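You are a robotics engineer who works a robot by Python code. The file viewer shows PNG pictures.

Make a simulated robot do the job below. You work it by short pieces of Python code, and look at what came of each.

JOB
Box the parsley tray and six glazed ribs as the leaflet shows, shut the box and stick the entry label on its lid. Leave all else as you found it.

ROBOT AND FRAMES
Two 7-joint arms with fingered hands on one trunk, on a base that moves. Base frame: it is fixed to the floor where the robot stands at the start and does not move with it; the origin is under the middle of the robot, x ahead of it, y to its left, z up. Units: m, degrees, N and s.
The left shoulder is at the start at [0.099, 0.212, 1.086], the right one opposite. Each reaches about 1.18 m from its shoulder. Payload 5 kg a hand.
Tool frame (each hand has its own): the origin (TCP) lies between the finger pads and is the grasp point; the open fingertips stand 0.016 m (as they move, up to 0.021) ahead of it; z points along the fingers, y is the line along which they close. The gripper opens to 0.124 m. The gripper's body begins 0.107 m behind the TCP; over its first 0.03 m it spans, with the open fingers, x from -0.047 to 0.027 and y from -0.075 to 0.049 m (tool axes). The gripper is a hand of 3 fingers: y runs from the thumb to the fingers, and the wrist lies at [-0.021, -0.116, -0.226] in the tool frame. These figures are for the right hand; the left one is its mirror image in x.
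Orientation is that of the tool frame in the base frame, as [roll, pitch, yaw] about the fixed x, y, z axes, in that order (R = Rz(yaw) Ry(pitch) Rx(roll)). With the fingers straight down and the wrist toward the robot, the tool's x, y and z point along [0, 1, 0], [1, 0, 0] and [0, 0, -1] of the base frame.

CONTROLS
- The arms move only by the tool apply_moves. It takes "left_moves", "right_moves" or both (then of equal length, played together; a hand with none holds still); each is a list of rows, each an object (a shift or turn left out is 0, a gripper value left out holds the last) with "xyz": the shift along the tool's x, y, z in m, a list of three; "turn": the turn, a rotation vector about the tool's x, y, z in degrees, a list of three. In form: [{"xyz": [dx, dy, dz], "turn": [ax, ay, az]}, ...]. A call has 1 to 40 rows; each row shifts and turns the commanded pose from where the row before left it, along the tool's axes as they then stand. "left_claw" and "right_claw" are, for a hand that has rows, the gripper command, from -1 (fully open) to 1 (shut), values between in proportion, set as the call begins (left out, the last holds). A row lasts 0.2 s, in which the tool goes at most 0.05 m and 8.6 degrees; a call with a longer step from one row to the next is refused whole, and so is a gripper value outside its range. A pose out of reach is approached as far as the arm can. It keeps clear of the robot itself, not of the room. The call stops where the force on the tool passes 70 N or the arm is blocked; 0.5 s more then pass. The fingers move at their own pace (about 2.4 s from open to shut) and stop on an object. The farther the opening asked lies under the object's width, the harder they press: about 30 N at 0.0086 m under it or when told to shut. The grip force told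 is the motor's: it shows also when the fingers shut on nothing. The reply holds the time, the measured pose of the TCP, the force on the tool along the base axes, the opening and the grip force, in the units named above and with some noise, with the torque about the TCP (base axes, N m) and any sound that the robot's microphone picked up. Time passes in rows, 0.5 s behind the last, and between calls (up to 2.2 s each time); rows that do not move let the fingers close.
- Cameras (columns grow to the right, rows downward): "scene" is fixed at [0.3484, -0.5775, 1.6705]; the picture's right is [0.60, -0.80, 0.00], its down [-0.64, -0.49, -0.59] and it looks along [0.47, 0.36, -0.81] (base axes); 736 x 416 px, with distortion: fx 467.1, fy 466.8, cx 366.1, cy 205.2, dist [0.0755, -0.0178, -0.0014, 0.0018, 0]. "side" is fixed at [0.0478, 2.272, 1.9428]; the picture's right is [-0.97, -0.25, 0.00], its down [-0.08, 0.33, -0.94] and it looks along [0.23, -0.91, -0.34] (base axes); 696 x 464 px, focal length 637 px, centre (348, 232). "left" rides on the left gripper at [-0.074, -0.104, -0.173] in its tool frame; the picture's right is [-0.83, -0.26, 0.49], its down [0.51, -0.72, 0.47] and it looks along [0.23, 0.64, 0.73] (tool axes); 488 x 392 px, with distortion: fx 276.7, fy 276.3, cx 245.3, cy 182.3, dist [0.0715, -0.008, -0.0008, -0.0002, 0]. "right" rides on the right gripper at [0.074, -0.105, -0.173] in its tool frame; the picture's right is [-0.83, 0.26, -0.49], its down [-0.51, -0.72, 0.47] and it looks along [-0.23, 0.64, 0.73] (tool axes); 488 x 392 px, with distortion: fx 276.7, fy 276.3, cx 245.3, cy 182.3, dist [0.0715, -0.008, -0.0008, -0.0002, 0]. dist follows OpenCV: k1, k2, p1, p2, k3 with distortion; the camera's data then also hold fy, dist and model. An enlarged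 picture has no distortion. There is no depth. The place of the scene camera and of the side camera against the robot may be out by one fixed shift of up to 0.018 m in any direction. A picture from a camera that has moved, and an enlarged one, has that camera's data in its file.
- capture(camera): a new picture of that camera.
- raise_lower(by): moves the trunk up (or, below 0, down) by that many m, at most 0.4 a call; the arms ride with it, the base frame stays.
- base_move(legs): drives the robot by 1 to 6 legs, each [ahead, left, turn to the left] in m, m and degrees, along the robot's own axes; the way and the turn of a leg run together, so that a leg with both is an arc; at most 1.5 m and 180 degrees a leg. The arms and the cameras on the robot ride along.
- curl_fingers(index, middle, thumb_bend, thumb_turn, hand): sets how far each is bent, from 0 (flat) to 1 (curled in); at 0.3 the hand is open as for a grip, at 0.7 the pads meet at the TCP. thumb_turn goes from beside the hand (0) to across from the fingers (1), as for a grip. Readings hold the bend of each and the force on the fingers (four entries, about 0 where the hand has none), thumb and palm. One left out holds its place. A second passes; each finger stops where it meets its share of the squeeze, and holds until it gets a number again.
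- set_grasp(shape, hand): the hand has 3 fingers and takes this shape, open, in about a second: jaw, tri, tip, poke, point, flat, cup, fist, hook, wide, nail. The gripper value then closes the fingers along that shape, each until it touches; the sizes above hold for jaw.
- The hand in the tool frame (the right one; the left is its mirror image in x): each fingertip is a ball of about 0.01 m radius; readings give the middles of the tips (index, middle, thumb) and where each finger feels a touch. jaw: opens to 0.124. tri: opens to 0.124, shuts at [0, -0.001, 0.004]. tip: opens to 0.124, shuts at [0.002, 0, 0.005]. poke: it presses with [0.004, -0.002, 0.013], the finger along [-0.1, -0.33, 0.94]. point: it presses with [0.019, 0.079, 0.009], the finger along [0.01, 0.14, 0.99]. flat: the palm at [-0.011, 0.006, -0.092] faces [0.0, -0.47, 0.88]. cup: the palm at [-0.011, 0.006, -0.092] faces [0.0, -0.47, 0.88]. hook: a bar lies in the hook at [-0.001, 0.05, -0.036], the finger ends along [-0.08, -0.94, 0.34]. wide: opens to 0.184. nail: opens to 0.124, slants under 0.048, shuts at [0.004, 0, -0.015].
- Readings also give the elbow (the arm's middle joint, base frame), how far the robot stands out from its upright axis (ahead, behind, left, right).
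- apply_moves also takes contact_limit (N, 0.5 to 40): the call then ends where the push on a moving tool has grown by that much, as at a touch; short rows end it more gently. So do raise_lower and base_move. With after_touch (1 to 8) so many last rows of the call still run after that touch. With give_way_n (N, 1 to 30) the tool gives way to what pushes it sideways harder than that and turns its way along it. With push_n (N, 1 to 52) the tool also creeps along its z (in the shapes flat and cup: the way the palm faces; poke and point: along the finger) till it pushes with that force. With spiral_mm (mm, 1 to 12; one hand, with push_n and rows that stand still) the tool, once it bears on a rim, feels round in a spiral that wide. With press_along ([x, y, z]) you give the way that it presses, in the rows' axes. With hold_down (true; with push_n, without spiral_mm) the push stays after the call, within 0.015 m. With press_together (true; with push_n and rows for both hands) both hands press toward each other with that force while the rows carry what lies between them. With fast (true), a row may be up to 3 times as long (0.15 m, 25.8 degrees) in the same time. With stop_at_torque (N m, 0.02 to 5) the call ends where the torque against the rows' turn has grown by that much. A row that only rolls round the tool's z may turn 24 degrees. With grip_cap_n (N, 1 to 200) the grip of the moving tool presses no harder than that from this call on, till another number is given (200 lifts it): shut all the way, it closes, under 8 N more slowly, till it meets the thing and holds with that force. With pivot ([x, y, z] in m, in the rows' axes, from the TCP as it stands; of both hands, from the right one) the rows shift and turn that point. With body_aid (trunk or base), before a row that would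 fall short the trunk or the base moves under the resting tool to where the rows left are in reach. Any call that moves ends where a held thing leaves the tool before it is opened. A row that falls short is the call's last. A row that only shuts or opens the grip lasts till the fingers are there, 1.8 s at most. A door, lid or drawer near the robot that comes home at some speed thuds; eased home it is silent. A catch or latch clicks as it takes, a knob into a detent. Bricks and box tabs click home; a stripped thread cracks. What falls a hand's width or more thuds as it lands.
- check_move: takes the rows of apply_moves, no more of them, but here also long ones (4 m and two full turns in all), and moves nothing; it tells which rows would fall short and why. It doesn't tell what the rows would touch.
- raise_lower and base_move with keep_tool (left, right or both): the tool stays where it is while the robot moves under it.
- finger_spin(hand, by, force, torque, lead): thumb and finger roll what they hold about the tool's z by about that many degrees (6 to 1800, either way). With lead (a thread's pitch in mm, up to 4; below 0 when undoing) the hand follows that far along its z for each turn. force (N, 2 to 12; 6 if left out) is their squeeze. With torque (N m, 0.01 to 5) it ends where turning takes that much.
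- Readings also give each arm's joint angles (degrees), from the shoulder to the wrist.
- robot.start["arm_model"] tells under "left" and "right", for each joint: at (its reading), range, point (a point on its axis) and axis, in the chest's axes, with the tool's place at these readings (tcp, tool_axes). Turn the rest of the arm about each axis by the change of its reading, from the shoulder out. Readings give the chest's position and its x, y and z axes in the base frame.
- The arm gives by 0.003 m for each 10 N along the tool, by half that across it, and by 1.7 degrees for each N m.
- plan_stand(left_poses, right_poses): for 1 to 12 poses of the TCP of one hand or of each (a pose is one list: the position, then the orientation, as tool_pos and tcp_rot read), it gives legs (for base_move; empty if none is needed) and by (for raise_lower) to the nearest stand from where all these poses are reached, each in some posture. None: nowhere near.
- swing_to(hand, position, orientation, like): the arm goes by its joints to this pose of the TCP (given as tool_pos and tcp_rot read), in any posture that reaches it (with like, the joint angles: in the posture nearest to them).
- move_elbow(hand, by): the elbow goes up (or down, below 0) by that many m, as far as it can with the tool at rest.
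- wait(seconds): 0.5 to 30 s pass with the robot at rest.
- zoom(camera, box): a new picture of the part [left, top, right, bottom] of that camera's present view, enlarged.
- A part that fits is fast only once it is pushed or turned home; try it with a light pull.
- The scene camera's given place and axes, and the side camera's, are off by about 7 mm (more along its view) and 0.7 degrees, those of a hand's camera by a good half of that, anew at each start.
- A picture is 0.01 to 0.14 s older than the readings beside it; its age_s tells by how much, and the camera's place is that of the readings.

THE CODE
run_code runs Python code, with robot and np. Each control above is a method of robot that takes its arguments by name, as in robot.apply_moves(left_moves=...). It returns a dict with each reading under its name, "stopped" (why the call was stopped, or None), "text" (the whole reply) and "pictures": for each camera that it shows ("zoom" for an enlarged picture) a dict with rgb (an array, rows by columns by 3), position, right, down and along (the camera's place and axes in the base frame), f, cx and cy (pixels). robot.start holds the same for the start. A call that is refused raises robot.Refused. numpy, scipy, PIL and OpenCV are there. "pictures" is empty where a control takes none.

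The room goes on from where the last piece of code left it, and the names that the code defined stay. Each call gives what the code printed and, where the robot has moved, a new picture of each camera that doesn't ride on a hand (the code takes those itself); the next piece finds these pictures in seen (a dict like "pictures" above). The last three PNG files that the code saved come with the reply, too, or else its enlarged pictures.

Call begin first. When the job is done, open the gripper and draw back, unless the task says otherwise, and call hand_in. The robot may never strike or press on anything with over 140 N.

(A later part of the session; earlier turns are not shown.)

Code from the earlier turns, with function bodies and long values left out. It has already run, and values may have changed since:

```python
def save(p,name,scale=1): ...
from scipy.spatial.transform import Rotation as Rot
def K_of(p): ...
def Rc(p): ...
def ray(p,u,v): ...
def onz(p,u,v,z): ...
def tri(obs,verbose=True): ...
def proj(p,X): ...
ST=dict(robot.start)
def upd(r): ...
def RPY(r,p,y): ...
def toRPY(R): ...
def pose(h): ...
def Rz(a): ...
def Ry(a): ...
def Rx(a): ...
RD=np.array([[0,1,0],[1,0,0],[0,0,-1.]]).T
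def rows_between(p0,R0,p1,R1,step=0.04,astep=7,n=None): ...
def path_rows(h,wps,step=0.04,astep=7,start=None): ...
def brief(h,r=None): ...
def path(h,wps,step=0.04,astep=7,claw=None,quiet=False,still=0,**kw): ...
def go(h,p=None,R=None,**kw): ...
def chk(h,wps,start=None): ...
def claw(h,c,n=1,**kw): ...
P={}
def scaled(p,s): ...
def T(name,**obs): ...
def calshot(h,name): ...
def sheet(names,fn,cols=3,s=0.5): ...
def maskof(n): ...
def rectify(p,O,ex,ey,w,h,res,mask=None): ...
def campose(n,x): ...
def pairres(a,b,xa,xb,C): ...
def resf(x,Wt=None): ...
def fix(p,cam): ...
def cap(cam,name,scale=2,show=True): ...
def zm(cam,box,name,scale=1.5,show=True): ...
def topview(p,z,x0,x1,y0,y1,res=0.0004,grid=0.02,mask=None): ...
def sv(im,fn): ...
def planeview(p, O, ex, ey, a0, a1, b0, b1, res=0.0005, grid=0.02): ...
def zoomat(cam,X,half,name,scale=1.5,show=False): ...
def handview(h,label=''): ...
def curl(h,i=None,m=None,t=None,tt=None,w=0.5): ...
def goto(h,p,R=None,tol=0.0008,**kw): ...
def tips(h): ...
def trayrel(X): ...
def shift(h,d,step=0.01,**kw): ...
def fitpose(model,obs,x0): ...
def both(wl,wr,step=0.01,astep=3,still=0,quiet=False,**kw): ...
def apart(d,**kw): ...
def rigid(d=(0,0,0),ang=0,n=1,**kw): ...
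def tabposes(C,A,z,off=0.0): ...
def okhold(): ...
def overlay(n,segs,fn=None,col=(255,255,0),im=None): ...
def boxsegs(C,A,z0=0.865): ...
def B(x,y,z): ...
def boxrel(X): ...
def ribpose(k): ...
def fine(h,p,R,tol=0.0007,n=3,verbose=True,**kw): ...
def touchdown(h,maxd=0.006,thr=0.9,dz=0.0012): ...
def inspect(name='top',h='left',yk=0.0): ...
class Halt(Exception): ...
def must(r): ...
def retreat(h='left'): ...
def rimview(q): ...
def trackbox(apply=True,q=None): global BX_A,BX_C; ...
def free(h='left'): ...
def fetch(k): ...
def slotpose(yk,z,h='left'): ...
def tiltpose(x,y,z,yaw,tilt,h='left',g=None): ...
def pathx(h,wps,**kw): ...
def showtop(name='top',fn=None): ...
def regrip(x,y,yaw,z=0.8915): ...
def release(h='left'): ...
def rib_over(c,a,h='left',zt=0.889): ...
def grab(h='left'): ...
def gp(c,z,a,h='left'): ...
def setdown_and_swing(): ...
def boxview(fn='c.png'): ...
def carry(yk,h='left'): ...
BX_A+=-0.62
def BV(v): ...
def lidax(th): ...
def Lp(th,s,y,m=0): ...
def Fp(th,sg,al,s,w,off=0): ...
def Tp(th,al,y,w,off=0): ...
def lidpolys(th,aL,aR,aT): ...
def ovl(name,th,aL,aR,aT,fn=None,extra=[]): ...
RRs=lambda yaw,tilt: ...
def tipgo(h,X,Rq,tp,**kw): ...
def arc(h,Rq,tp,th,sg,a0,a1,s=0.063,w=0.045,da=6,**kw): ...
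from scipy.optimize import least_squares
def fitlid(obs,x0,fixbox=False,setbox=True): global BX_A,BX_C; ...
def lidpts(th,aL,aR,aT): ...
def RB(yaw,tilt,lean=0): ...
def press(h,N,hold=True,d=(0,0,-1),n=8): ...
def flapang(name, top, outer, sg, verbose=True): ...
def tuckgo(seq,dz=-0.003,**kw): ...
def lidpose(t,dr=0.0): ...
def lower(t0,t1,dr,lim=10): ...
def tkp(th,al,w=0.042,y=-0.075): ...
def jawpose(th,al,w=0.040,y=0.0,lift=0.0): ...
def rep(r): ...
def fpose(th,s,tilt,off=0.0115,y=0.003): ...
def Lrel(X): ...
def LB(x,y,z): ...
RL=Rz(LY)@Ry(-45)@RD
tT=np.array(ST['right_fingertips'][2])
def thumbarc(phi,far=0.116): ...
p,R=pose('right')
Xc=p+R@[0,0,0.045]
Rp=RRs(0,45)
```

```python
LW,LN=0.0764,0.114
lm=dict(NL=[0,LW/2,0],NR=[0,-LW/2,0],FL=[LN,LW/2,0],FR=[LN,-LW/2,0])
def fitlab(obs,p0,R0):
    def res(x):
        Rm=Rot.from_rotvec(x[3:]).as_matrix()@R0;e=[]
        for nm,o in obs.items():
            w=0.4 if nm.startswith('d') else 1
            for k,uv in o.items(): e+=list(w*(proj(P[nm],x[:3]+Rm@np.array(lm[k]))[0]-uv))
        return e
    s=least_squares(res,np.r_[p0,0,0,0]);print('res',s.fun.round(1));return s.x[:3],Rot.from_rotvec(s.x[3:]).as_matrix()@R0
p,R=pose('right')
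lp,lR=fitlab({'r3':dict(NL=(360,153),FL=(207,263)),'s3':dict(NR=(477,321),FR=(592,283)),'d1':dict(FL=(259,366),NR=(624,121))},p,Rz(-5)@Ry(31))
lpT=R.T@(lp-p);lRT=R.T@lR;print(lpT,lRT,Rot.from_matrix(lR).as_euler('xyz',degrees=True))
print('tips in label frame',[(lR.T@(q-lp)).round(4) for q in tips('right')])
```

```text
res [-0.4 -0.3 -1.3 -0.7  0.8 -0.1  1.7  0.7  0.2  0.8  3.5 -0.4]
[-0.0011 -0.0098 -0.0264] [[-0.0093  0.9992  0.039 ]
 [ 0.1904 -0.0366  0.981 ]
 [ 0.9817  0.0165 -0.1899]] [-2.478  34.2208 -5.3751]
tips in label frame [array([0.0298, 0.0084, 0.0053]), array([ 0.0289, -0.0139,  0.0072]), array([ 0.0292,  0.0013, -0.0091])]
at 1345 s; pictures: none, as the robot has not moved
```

```python
r=upd(robot.raise_lower(by=0.2,keep_tool='both'));print(r['stopped'],ST['chest position'],ST['robot x, y, heading']);brief('right');brief('left')
r=upd(robot.set_grasp(shape='point',hand='left'));upd(robot.wait(seconds=1.0));tpLp=np.array(ST['left_fingertips'][0]);print(ST['left_fingertips'])
ZL=0.9365  # lid top under the label's far edge
def labpose(phi,dz=0.0):
    Rl=Rz(BX_A)@Ry(phi);far=B(0.058,0,ZL+dz);pl=far-Rl@[LN,0,0];Rh=Rl@lRT.T
    return pl-Rh@lpT,Rh
p1,R1=labpose(32);print(p1,toRPY(R1))
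chk('right',[(p1+[0.05,-0.1,0.08],R1),(p1+[0,0,0.05],R1),(p1,R1),(p1+BV([-0.012,0,-0.027]),R1),(p1+BV([-0.06,0,-0.027]),R1),(p1+BV([-0.06,0,0.07]),R1)])
RpL=RRs(-88,25)
chk('left',[(B(0.045,0.14,1.04)-RpL@tpLp,RpL),(B(0.048,0.0,0.98)-RpL@tpLp,RpL),(B(0.048,0.0,0.94)-RpL@tpLp,RpL)])
```

```text
None [0.0424, 0.0001, 1.2877] [-0.0012, -0.0023, -0.1]
right t=1348.4 pos=[ 0.861  -0.3998  1.0784] rot=[135.3  -0.1  85.2] F=[0.2, 0.2, -0.1] T=[-0.02, -0.03, 0.02] w=0.0023 g=4.8 ff=[3.0, 1.4, 0.0, 0.0, 4.3, 0.0]
left t=1348.4 pos=[0.6239 0.1206 1.1178] rot=[175.3  -0.1  62.6] F=[-0.6, 0.1, 0.1] T=[-0.01, 0.0, 0.0] w=0.0908 g=0.0 ff=[0.0, 0.0, 0.0, 0.1, 0.1, 0.0]
[[-0.0184, 0.078, -0.0003], [0.0143, -0.0091, -0.07], [-0.0231, 0.0367, -0.032]]
[ 0.6521 -0.1422  0.9862] [132.9822  -2.1791  80.6412]
right hand would fall short: row 7 (row 7: joint 4 at its end (1 is at the shoulder); short by 0.03 m and 0.0 degrees; the last pose is in reach with the trunk moved by 0.05 m; with body_aid the robot looks for a place from which the rows are in reach)
right fingertips at the last pose, as now bent (base frame): [[0.597, -0.125, 1.055], [0.594, -0.148, 1.057], [0.587, -0.131, 1.043]]
every row is in reach
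left fingertips at the last pose, as now bent (base frame): [[0.709, -0.152, 0.941], [0.755, -0.048, 0.967], [0.711, -0.101, 0.952]]
at 1351 s; pictures: scene, side
```

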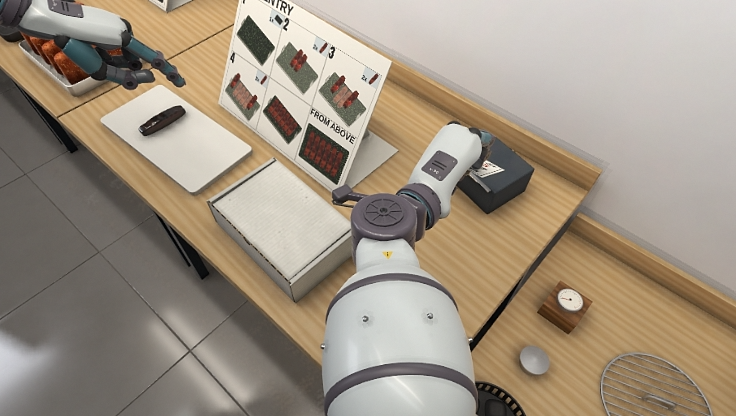

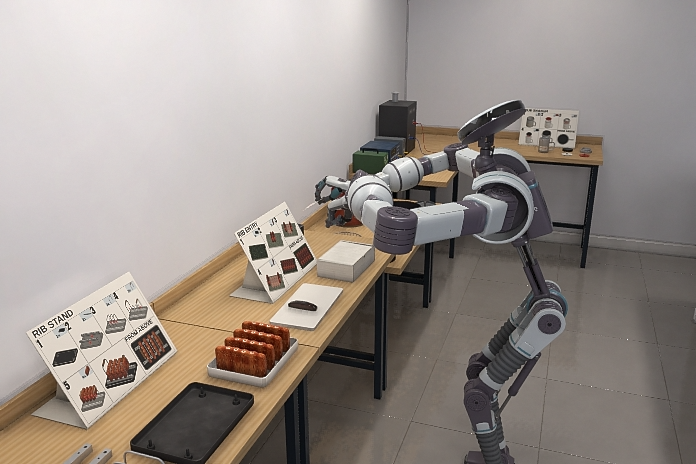

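```python
r=upd(robot.raise_lower(by=0.05,keep_tool='both'));print(r['stopped'])
must(path('right',[(np.array([0.74,-0.33,1.07]),R1),(p1+[0,0,0.06],R1)],step=0.02,astep=3))
must(goto('right',p1+[0,0,0.012],R1,step=0.008,contact_limit=4));print(ST['right_finger forces'],ST['right_elbow'])
p,R=pose('right');Xc=B(0,0,0.96)
cs=[p+R@(lpT+lRT@np.array(v)) for v in lm.values()];print([boxrel(c) for c in cs])
zoomat('right',Xc,0.10,'r3',1.6,False);ovl('r3',0,90,90,90,extra=cs);zoomat('scene',Xc,0.12,'s3',1.2,False);ovl('s3',0,90,90,90,extra=cs);zoomat('left',Xc,0.13,'l3',1.6,False);ovl('l3',0,90,90,90,extra=cs)
```

```text
None
right t=1356.8 pos=[ 0.6515 -0.1386  1.0456] rot=[132.7  -2.   80.8] F=[-0.4, 0.9, -0.5] T=[0.01, 0.01, -0.01] w=0.0022 g=4.3 ff=[2.9, 1.4, 0.0, 0.1, 4.3, 0.0]
  >> right joints allow a turn about the tool's z of: [130.0, -110.0]
right t=1359.9 pos=[ 0.6521 -0.1419  0.9992] rot=[133.   -2.1  80.6] F=[-0.4, -0.2, -0.1] T=[0.0, -0.01, 0.0] w=0.0022 g=3.9 ff=[2.9, 1.4, 0.0, 0.0, 4.3, 0.1]
  >> right joints allow a turn about the tool's z of: [140.0, -110.0]
[2.9, 1.4, 0.0, 0.0, 4.3, 0.1] [0.3511, -0.546, 1.1931]
[array([-0.0387,  0.0385,  1.0099]), array([-0.0388, -0.0379,  1.01  ]), array([0.0579, 0.0384, 0.9495]), array([ 0.0579, -0.038 ,  0.9496])]
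at 1360 s; pictures: scene, side, r3_o.png, s3_o.png, l3_o.png
```

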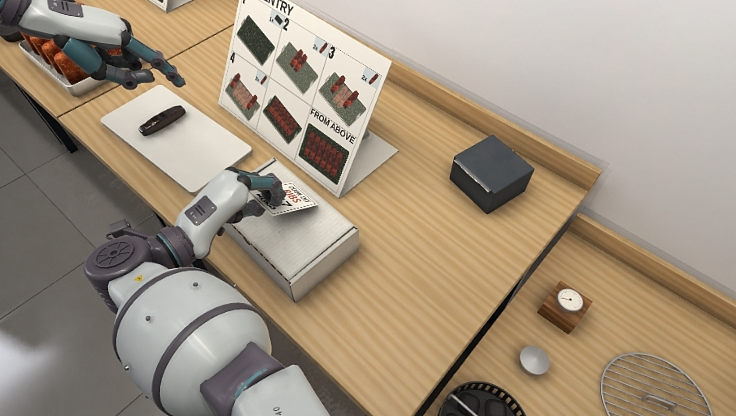

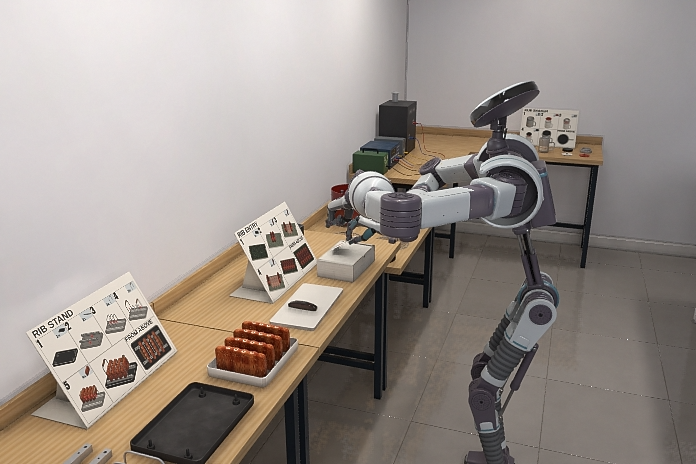

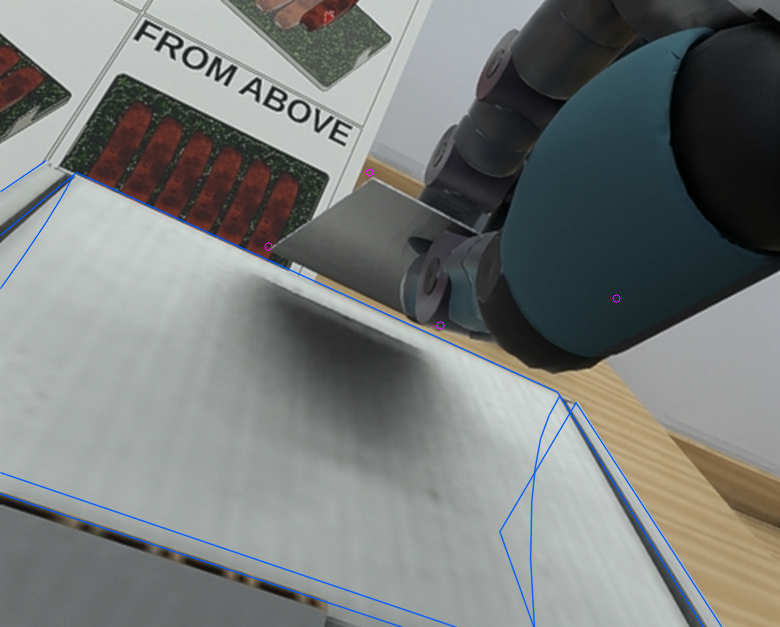

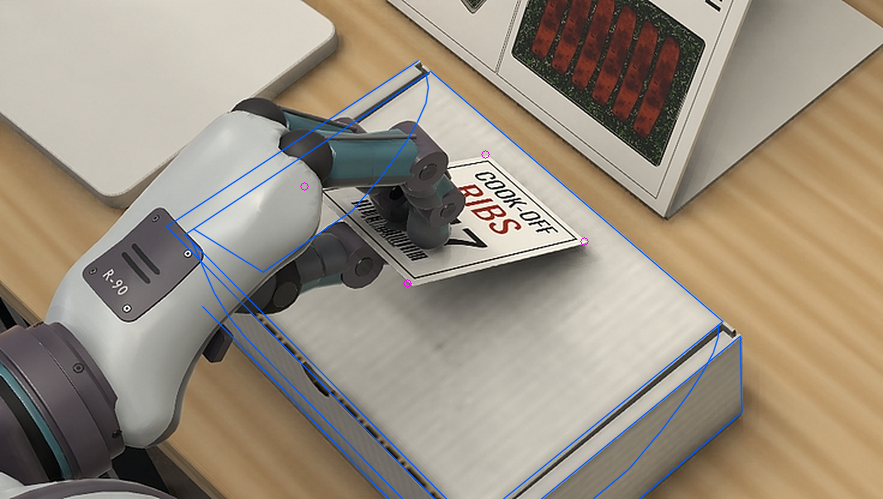

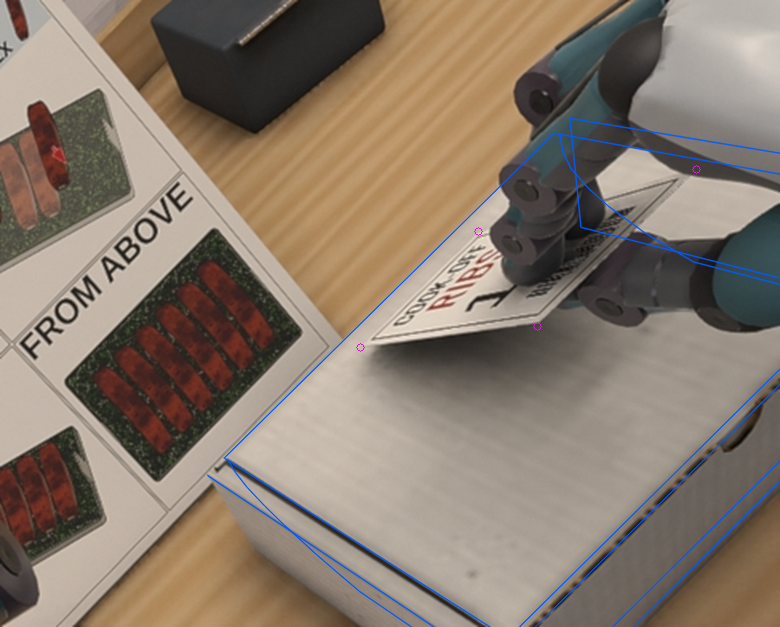

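```python
must(go('right',p1+[0,0,-0.001],R1,step=0.003,contact_limit=4,still=2));print(ST['right_finger forces'])
tT=np.array(ST['right_fingertips'][2]);th0=boxrel(tips('right')[2]);print(th0)
def tarc(phi):
    f=np.radians(phi);xi=0.0292+0.01*np.radians(phi-32)
    return np.array([-(0.114-xi)*np.cos(f)-0.0095*np.sin(f),0,(0.114-xi)*np.sin(f)-0.0095*np.cos(f)])
def tpose(phi): return B(*(th0+tarc(phi)-tarc(31.3)))-R1@tT
curl('right',0.69,0.69,None,None,0.3)
must(go('right',tpose(26),R1,step=0.003,contact_limit=4))
curl('right',0.63,0.63,None,None,0.3)
must(go('right',tpose(18),R1,step=0.003,contact_limit=4));print(boxrel(tips('right')[2]),ST['right_finger forces'])
zoomat('scene',Xc,0.12,'s3',1.2,True);zoomat('left',Xc,0.10,'l3',1.6,True);zoomat('side',Xc,0.08,'d1',1.2,True)
```

```text
right t=1361.5 pos=[ 0.6527 -0.1431  0.9848] rot=[133.2  -2.4  80.6] F=[1.0, 0.5, -1.0] T=[-0.02, 0.0, 0.01] w=0.0022 g=4.9 ff=[2.9, 2.1, 0.1, 0.0, 4.8, 0.0]
  >> right joints allow a turn about the tool's z of: [140.0, -110.0]
[2.9, 2.1, 0.1, 0.0, 4.8, 0.0]
[-0.018   0.0018  0.9719]
Traceback (most recent call last):
  File "code169", line 7, in <module>
    curl('right',0.69,0.69,None,None,0.3)
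    ~~~~^^^^^^^^^^^^^^^^^^^^^^^^^^^^^^^^^
  File "code17", line 7, in curl
    if w: upd(robot.wait(seconds=w))
              ~~~~~~~~~~^^^^^^^^^^^
Refused: 0.3 is not a number from 0.5 to 30
at 1363 s; pictures: scene, side
```

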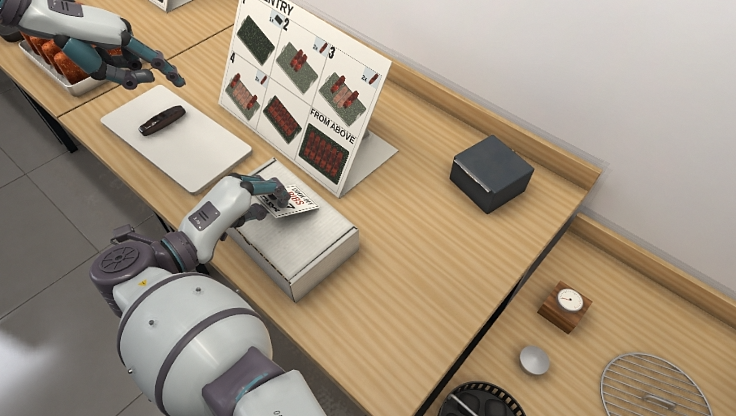

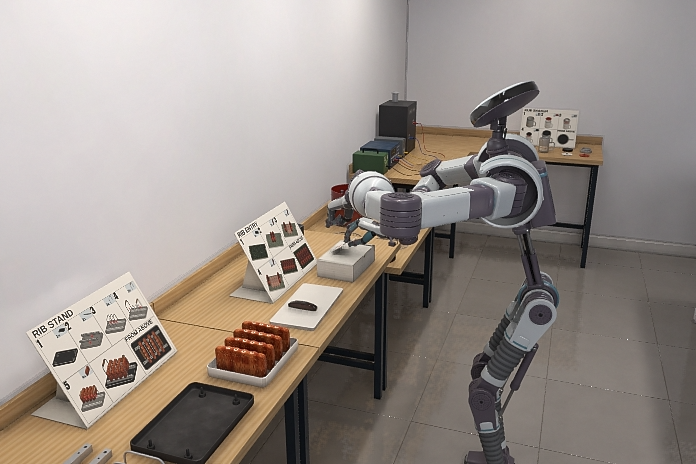

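```python
upd(robot.wait(seconds=0.5));print(ST['right_bend'],ST['right_finger forces'],ST['right_fingertips'])
must(go('right',tpose(26),R1,step=0.003,contact_limit=4))
curl('right',0.63,0.63,None,None,0.5)
must(go('right',tpose(18),R1,step=0.003,contact_limit=4));print(boxrel(tips('right')[2]),ST['right_finger forces'])
zoomat('scene',Xc,0.12,'s3',1.2,True);zoomat('left',Xc,0.10,'l3',1.6,True);zoomat('side',Xc,0.08,'d1',1.2,True)
```

```text
[0.69, 0.68, 0.7, 1.0] [0.0, 0.1, 0.1, 0.0, 0.1, 0.1] [[0.0076, 0.0111, 0.0057], [-0.0161, 0.0125, 0.0052], [-0.0003, -0.0111, 0.0037]]
right t=1364.5 pos=[ 0.6469 -0.1425  0.9782] rot=[132.9  -2.1  80.4] F=[0.5, -0.1, -0.4] T=[0.04, -0.02, -0.01] w=0.0081 g=0.0 ff=[0.0, 0.0, 0.0, 0.0, 0.1, 0.0]
  >> right joints allow a turn about the tool's z of: [140.0, -110.0]
{'index': 0.63, 'middle': 0.63} bend [0.63, 0.63, 0.7, 1.0] tips [[0.0092, 0.0202, 0.0044], [-0.0148, 0.0203, 0.0033], [-0.0003, -0.0111, 0.0037]] ff [0.0, 0.0, 0.1, 0.0, 0.0, 0.0] F [1.0, -0.1, 0.4] None
right t=1367.2 pos=[ 0.6456 -0.1422  0.9656] rot=[132.8  -2.1  81. ] F=[1.0, 0.5, 0.0] T=[-0.02, 0.04, 0.0] w=0.017 g=0.1 ff=[0.0, 0.0, 0.0, 0.1, 0.0, 0.0]
  >> right joints allow a turn about the tool's z of: [150.0, -110.0]
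[-0.0239  0.0003  0.9549] [0.0, 0.0, 0.0, 0.1, 0.0, 0.0]
at 1367 s; pictures: scene, side, s3.png, l3.png, d1.png
```

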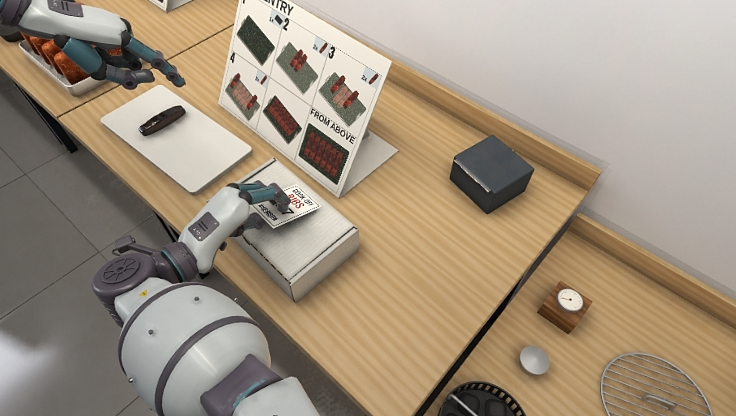

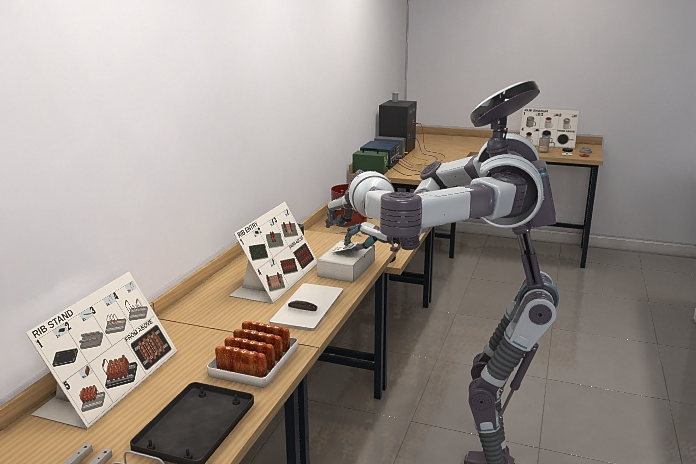

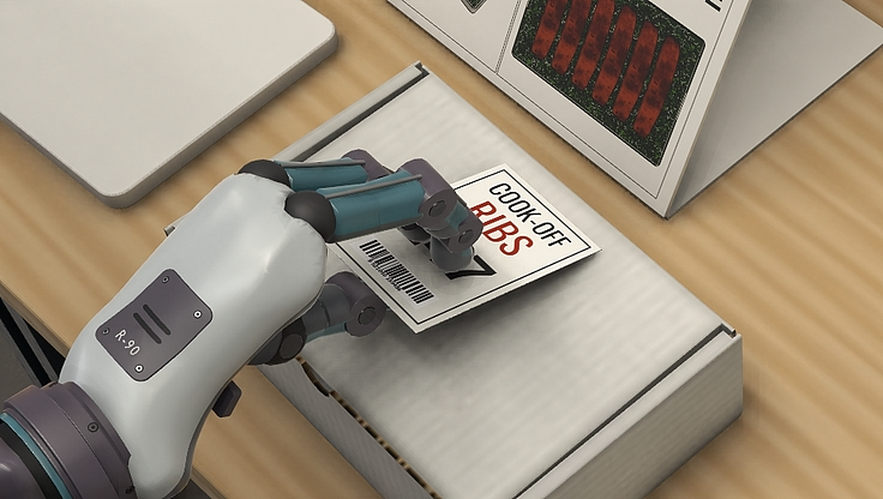

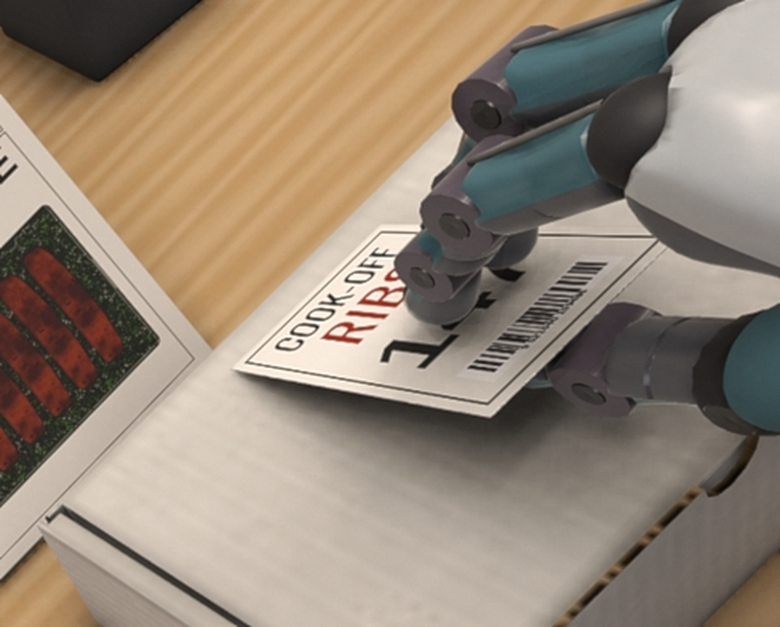

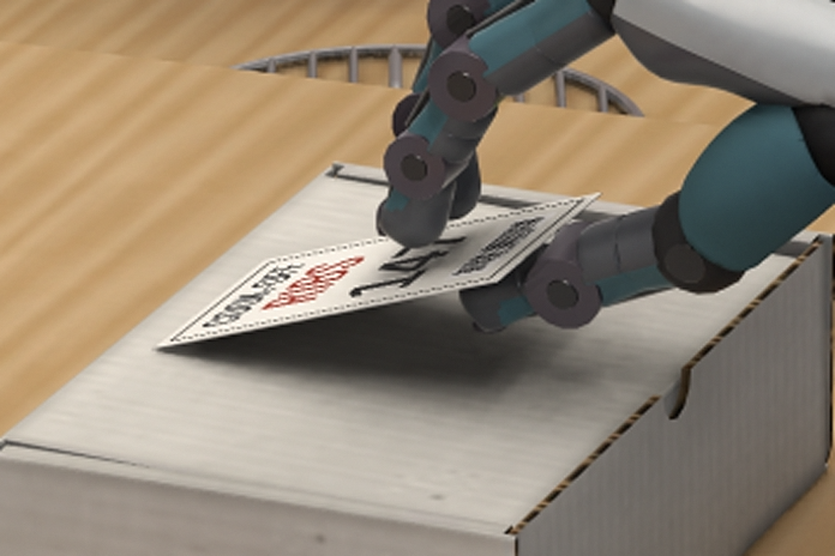

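```python
print(boxrel(T('FL',s3=(505,163),l3=(233,369))),boxrel(T('FR',s3=(601,250),l3=(380,226))))
must(shift('right',BV([-0.005,0,-0.001]),step=0.002,contact_limit=4));print(boxrel(tips('right')[2]))
zoomat('scene',Xc,0.12,'s3',1.2,True);zoomat('left',Xc,0.10,'l3',1.6,True)
```

```text
FL                     [ 0.7352 -0.1204  0.9377] [0.5 0.5]
FR                     [ 0.7231 -0.1948  0.9371] [0.1 0.1]
[0.0662 0.0352 0.9377] [ 0.0654 -0.0402  0.9371]
right t=1368.1 pos=[ 0.6397 -0.1391  0.9647] rot=[132.8  -2.1  81. ] F=[0.3, -0.5, 0.5] T=[-0.06, -0.03, 0.01] w=0.017 g=0.1 ff=[0.0, 0.0, 0.0, 0.0, 0.1, 0.0]
  >> right joints allow a turn about the tool's z of: [150.0, -120.0]
[-0.0302  0.0025  0.954 ]
at 1368 s; pictures: scene, side, s3.png, l3.png
```

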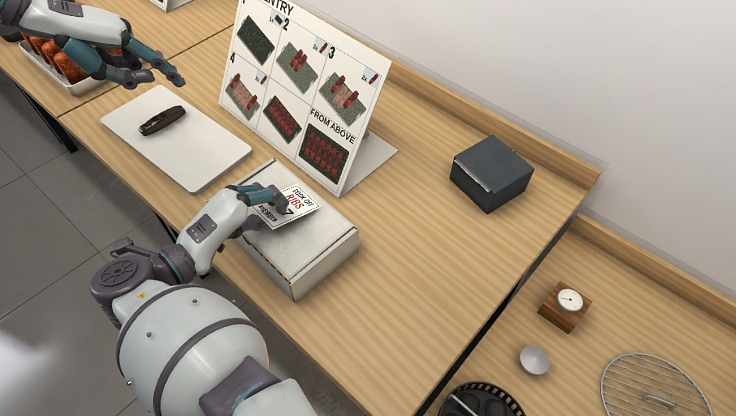

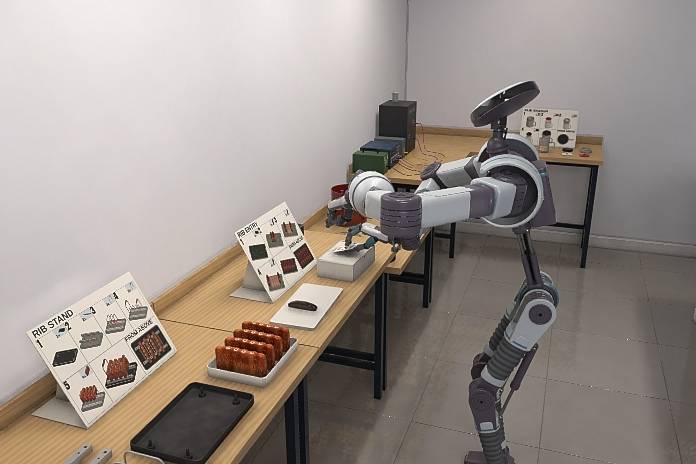

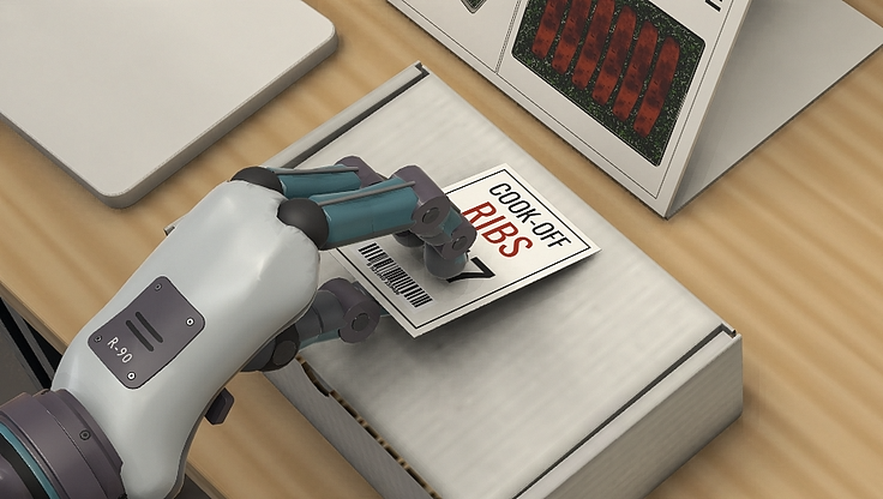

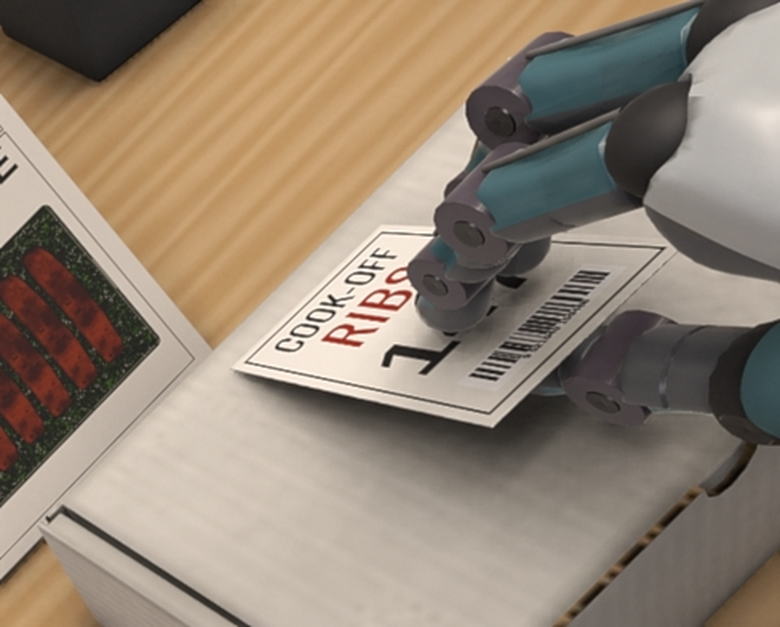

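```python
must(shift('right',BV([-0.014,0,-0.002]),step=0.002,contact_limit=4));print(boxrel(tips('right')[2]))
zoomat('scene',Xc,0.12,'s2',1.0,True)
must(shift('right',BV([-0.020,0,0.0]),step=0.0015,contact_limit=4));print(boxrel(tips('right')[2]))
upd(robot.wait(seconds=1))
zoomat('scene',Xc,0.12,'s3',1.2,True);zoomat('left',Xc,0.10,'l3',1.6,True)
```

```text
right t=1370.0 pos=[ 0.6261 -0.1371  0.9624] rot=[132.8  -2.1  81. ] F=[-0.1, 0.5, -0.7] T=[0.03, -0.01, 0.0] w=0.017 g=0.0 ff=[0.0, 0.0, 0.0, 0.1, 0.0, 0.0]
  >> right joints allow a turn about the tool's z of: [150.0, -320.0]
[-0.044   0.0025  0.9517]
right t=1373.3 pos=[ 0.6069 -0.1352  0.9631] rot=[132.8  -2.1  81. ] F=[-0.6, -0.1, 0.9] T=[0.0, -0.01, -0.02] w=0.017 g=0.0 ff=[0.0, 0.0, 0.1, 0.0, 0.0, 0.1]
  >> right joints allow a turn about the tool's z of: [140.0, -320.0]
[-0.0633  0.0015  0.9524]
at 1374 s; pictures: scene, side, s2.png, s3.png, l3.png
```

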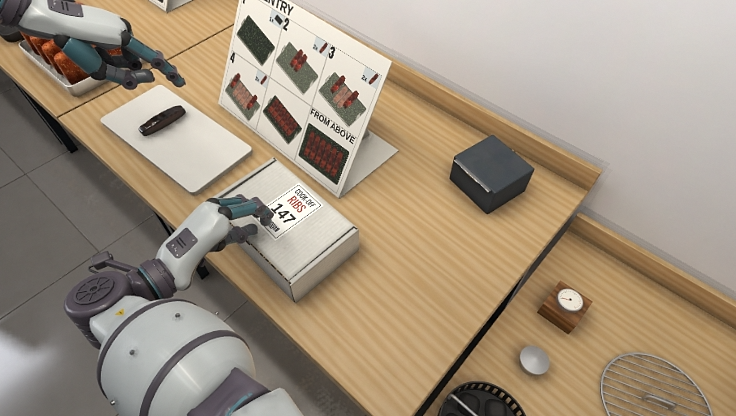

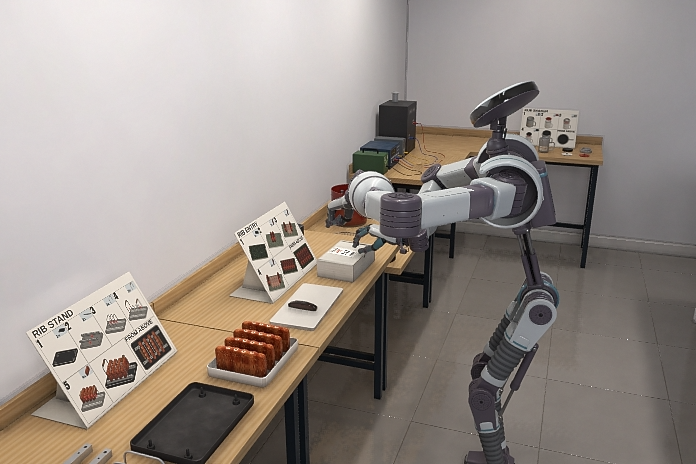

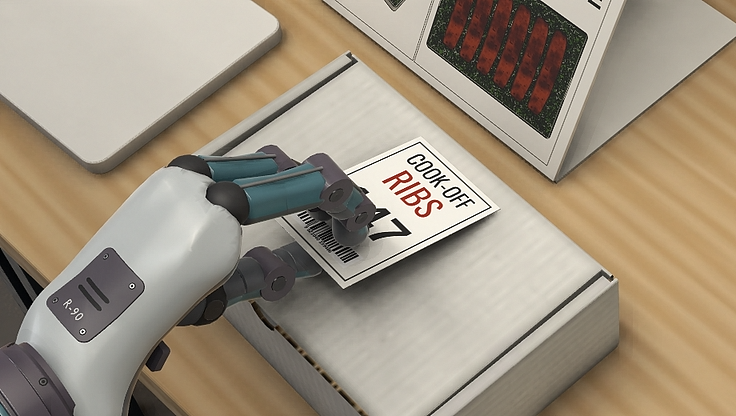

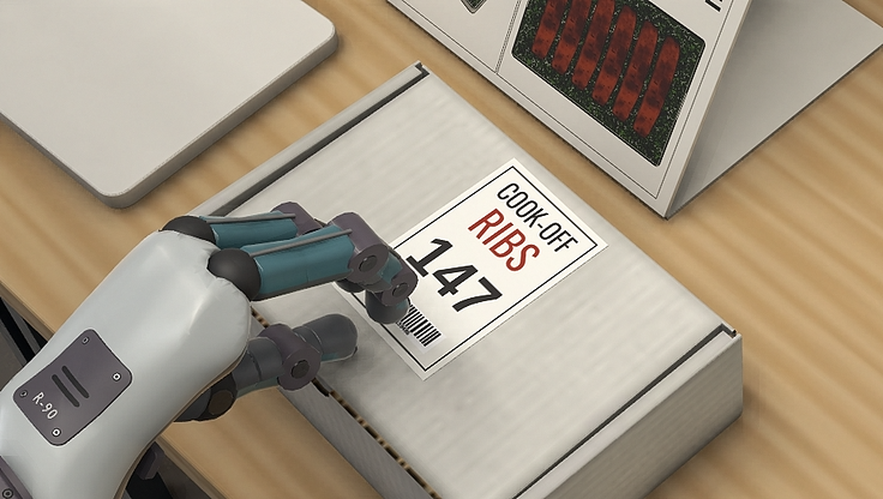

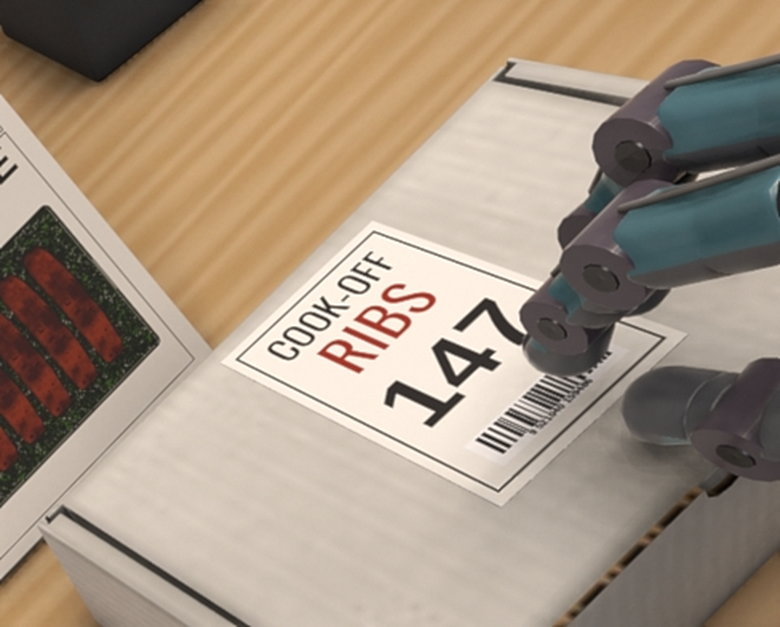

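```python
for k,a,b in [('FL',(513,158),(221,361)),('FR',(608,246),(373,221)),('NR',(423,380),(687,337))]: print(boxrel(T(k,s3=a,l3=b)))
must(shift('right',BV([-0.005,0,0.03]),step=0.008))
Rq=RRs(0,-6)
must(go('right',B(-0.03,-0.0,1.01),RRs(0,10),step=0.02,astep=5))
curl('right',0.5,0.5,0.3,None,0.8)
tF=np.mean(ST['right_fingertips'][:2],axis=0)
must(goto('right',B(0.016,-0.003,0.953)-Rq@tF,Rq,step=0.01,contact_limit=4));print([boxrel(q) for q in tips('right')])
for i in range(14):
    r=must(shift('right',[0,0,-0.0008],step=0.001,quiet=True))
    ff=ST['right_finger forces'];print(boxrel(tips('right')[0])[2].round(4),ff[:2],end=' | ')
    if max(ff[:2])>0.25: break
zoomat('scene',Xc,0.12,'s3',1.2,True)
```

```text
FL                     [ 0.7404 -0.1217  0.9385] [0.1 0.1]
[0.0715 0.0347 0.9385]
FR                     [ 0.7268 -0.1963  0.9375] [0. 0.]
[ 0.0692 -0.0411  0.9375]
NR                     [ 0.6155 -0.1746  0.9336] [0.5 0.5]
[-0.044  -0.0363  0.9336]
right t=1375.5 pos=[ 0.6028 -0.1344  0.992 ] rot=[132.9  -2.   80.9] F=[-0.1, 0.0, 0.0] T=[0.01, -0.03, -0.02] w=0.017 g=0.1 ff=[0.0, 0.0, 0.0, 0.0, 0.0, 0.0]
  >> right joints allow a turn about the tool's z of: [130.0, -320.0]
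right t=1377.6 pos=[ 0.6333 -0.1407  1.0108] rot=[169.8  -0.3  81.3] F=[-0.4, -0.3, 0.3] T=[0.0, 0.02, 0.01] w=0.0171 g=0.0 ff=[0.0, 0.0, 0.1, 0.0, 0.1, 0.0]
  >> right joints allow a turn about the tool's z of: [80.0, -260.0]
{'index': 0.5, 'middle': 0.5, 'thumb_bend': 0.3} bend [0.5, 0.5, 0.33, 1.0] tips [[0.0089, 0.04, 0.0052], [-0.0151, 0.0407, 0.0052], [-0.0106, -0.0715, 0.001]] ff [0.1, 0.1, 0.0, 0.1, 0.0, 0.0] F [0.7, -0.1, 0.0] None
right t=1382.4 pos=[ 0.6413 -0.1422  0.9627] rot=[-173.9    0.1   81.6] F=[0.2, 0.2, -0.1] T=[0.01, 0.0, -0.02] w=0.098 g=0.0 ff=[0.1, 0.0, 0.0, 0.0, 0.0, 0.0]
  >> right joints allow a turn about the tool's z of: [90.0, -240.0]
[array([0.0158, 0.0086, 0.9533]), array([ 0.0166, -0.0154,  0.9532]), array([-0.0945, -0.0113,  0.9693])]
0.9513 [0.0, 0.0] | 0.9501 [0.0, 0.0] | 0.9502 [0.1, 0.1] | 0.9499 [0.1, 0.0] | 0.9473 [0.0, 0.0] | 0.9473 [0.1, 0.0] | 0.9461 [0.0, 0.0] | 0.9462 [0.0, 0.1] | 0.9455 [0.6, 0.0] |
at 1387 s; pictures: scene, side, s3.png
```

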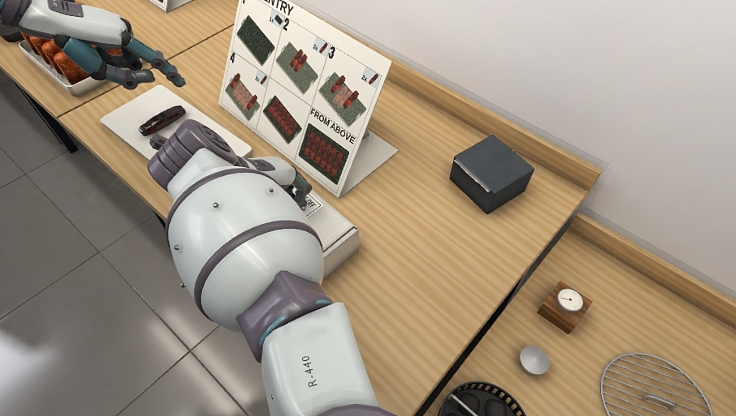

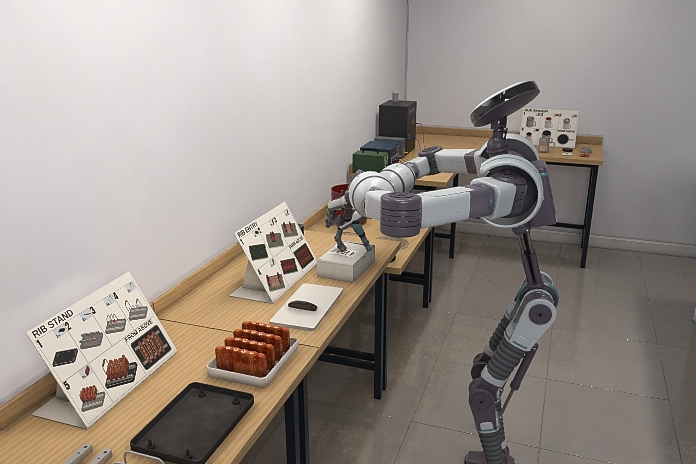

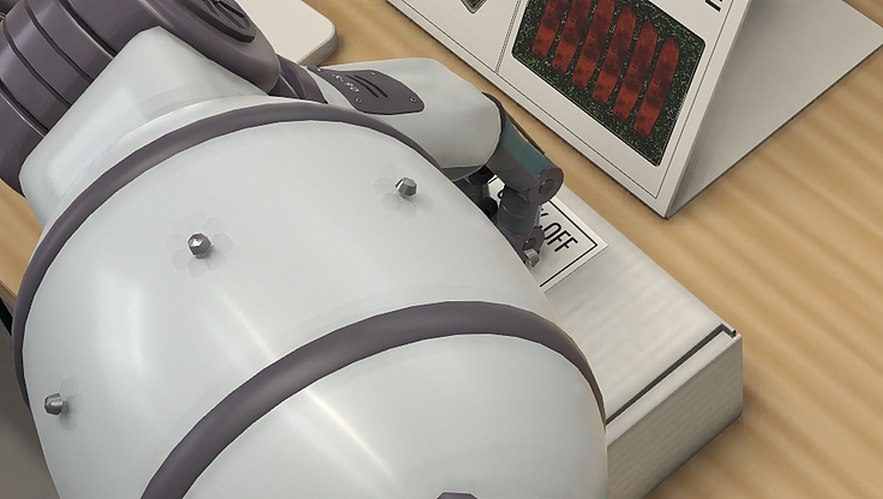

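```python
zoomat('left',Xc,0.10,'l2',1.2,True)
r=shift('right',BV([-0.006,0.001,-0.0003]),step=0.001,contact_limit=3,still=2);print(boxrel(tips('right')[0]),ST['right_finger forces'],ST.get('right_mean force'))
zoomat('left',Xc,0.10,'l3',1.2,True);zoomat('scene',Xc,0.12,'s3',1.2,True)
```

```text
right t=1388.2 pos=[ 0.6372 -0.142   0.9553] rot=[-174.     0.1   81.6] F=[0.1, 0.1, 1.1] T=[-0.03, -0.05, 0.01] w=0.0974 g=0.6 ff=[0.0, 1.0, 0.0, 0.0, 0.0, 0.1]
  STOPPED: stopped in row 6 (right hand): the force on the tool changed by as much as was asked; the commanded pose now lies on the row's line, as far along as the tool got
  >> right joints allow a turn about the tool's z of: [100.0, -240.0]
  >> stopped in row 6 (right hand): the force on the tool changed by as much as was asked; the commanded pose now lies on the row's line, as far along as the tool got
[0.0121 0.0081 0.9479] [0.0, 1.0, 0.0, 0.0, 0.0, 0.1] [0.4, 0.07, -0.03]
at 1388 s; pictures: scene, side, l2.png, l3.png, s3.png
```

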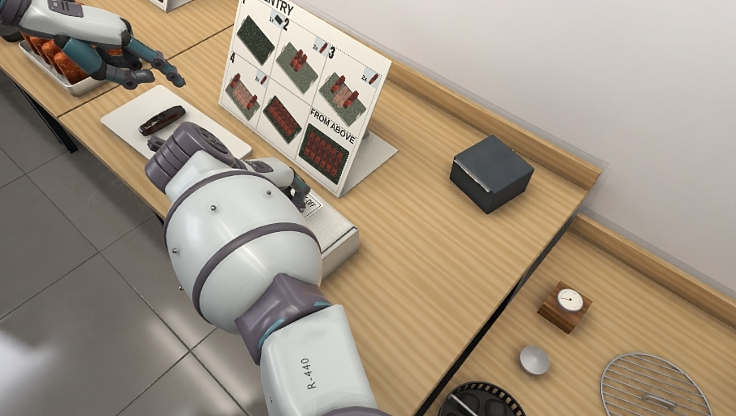

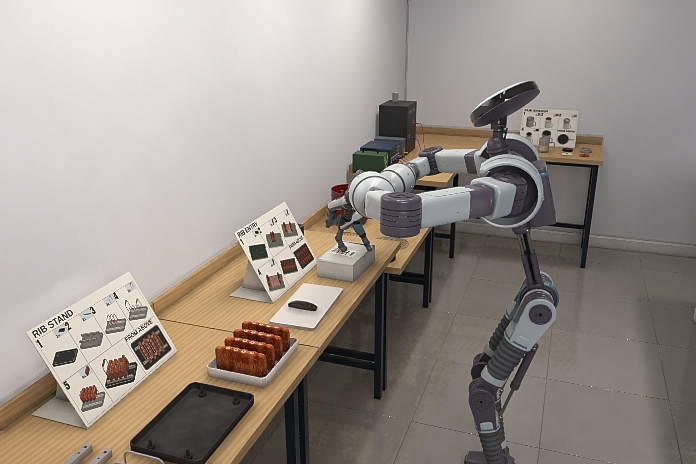

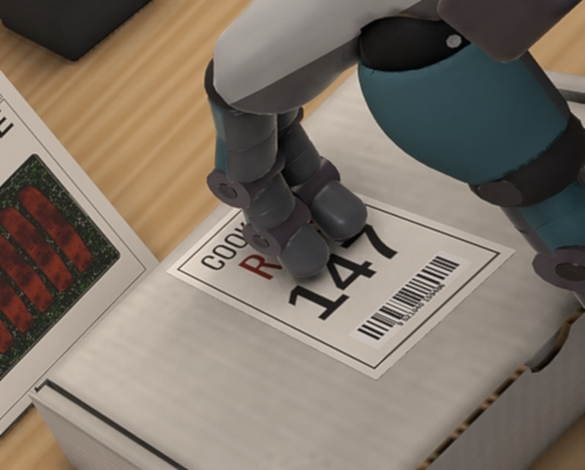

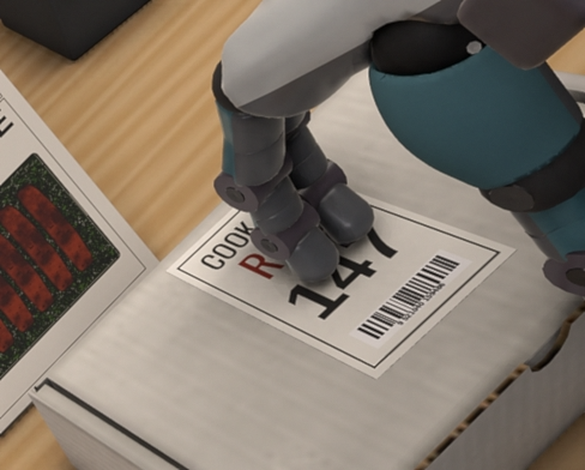

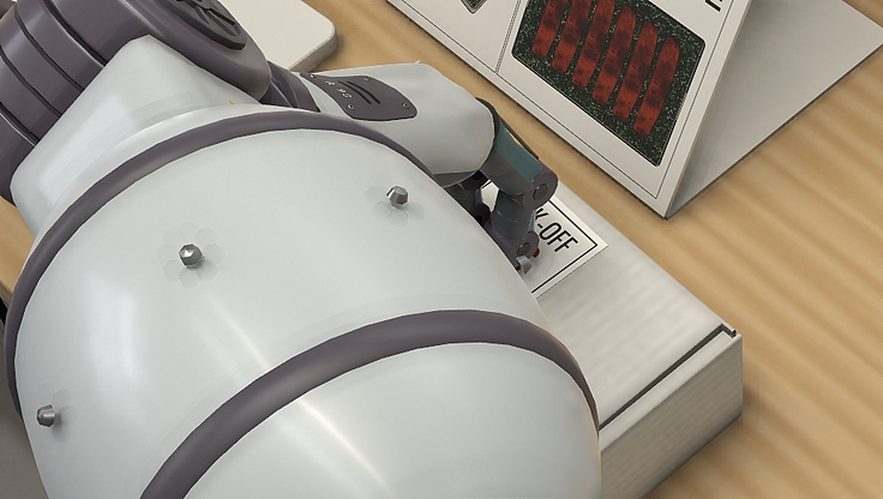

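```python
must(shift('right',[0,0,0.008],step=0.004,quiet=True))
def dab(x,y,N=8):
    must(go('right',B(x,y,0.953)-Rq@tF,Rq,step=0.012,quiet=True))
    must(go('right',B(x,y,0.9475+0.035*(x-0.016))-Rq@tF,Rq,step=0.004,quiet=True))
    p,R=pose('right')
    r=upd(robot.apply_moves(right_moves=[{'xyz':[0,0,0]}]*12,push_n=N,press_along=list(R.T@np.array([0,0,-1.0]))))
    print((x,y),r['stopped'],boxrel(tips('right')[0]),ST['right_finger forces'][:2],ST['right_force'],[l for l in r['text'].split('\n') if 'sound' in l or 'click' in l])
    must(r);p,R=pose('right');must(go('right',p+[0,0,0.009],Rq,step=0.004,quiet=True))
dab(0.013,-0.001,10)
for x,y in [(0.038,0.016),(0.060,0.016),(0.060,-0.020),(0.038,-0.020),(0.013,-0.019),(0.013,0.017)]: dab(x,y)
zoomat('left',Xc,0.11,'l3',1.5,True)
```

```text
(0.013, -0.001) None [0.0106 0.0126 0.9462] [8.3, 1.2] [0.2, -1.8, 8.6] []
(0.038, 0.016) None [0.0368 0.0289 0.9458] [7.3, 0.1] [-0.9, -2.5, 8.1] []
(0.06, 0.016) None [0.0682 0.029  0.9468] [2.2, 4.9] [0.6, -0.3, 6.7] []
(0.06, -0.02) None [ 0.0608 -0.0084  0.9479] [7.5, 0.0] [2.4, 0.0, 6.2] []
(0.038, -0.02) None [ 0.0401 -0.0064  0.9476] [9.9, 0.0] [0.1, -1.2, 9.9] []
(0.013, -0.019) None [ 0.0161 -0.0046  0.9465] [4.3, 1.2] [0.8, 1.2, 4.6] []
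(0.013, 0.017) None [0.0107 0.028  0.9449] [6.6, 0.0] [-1.4, -2.4, 6.8] []
at 1432 s; pictures: scene, side, l3.png
```

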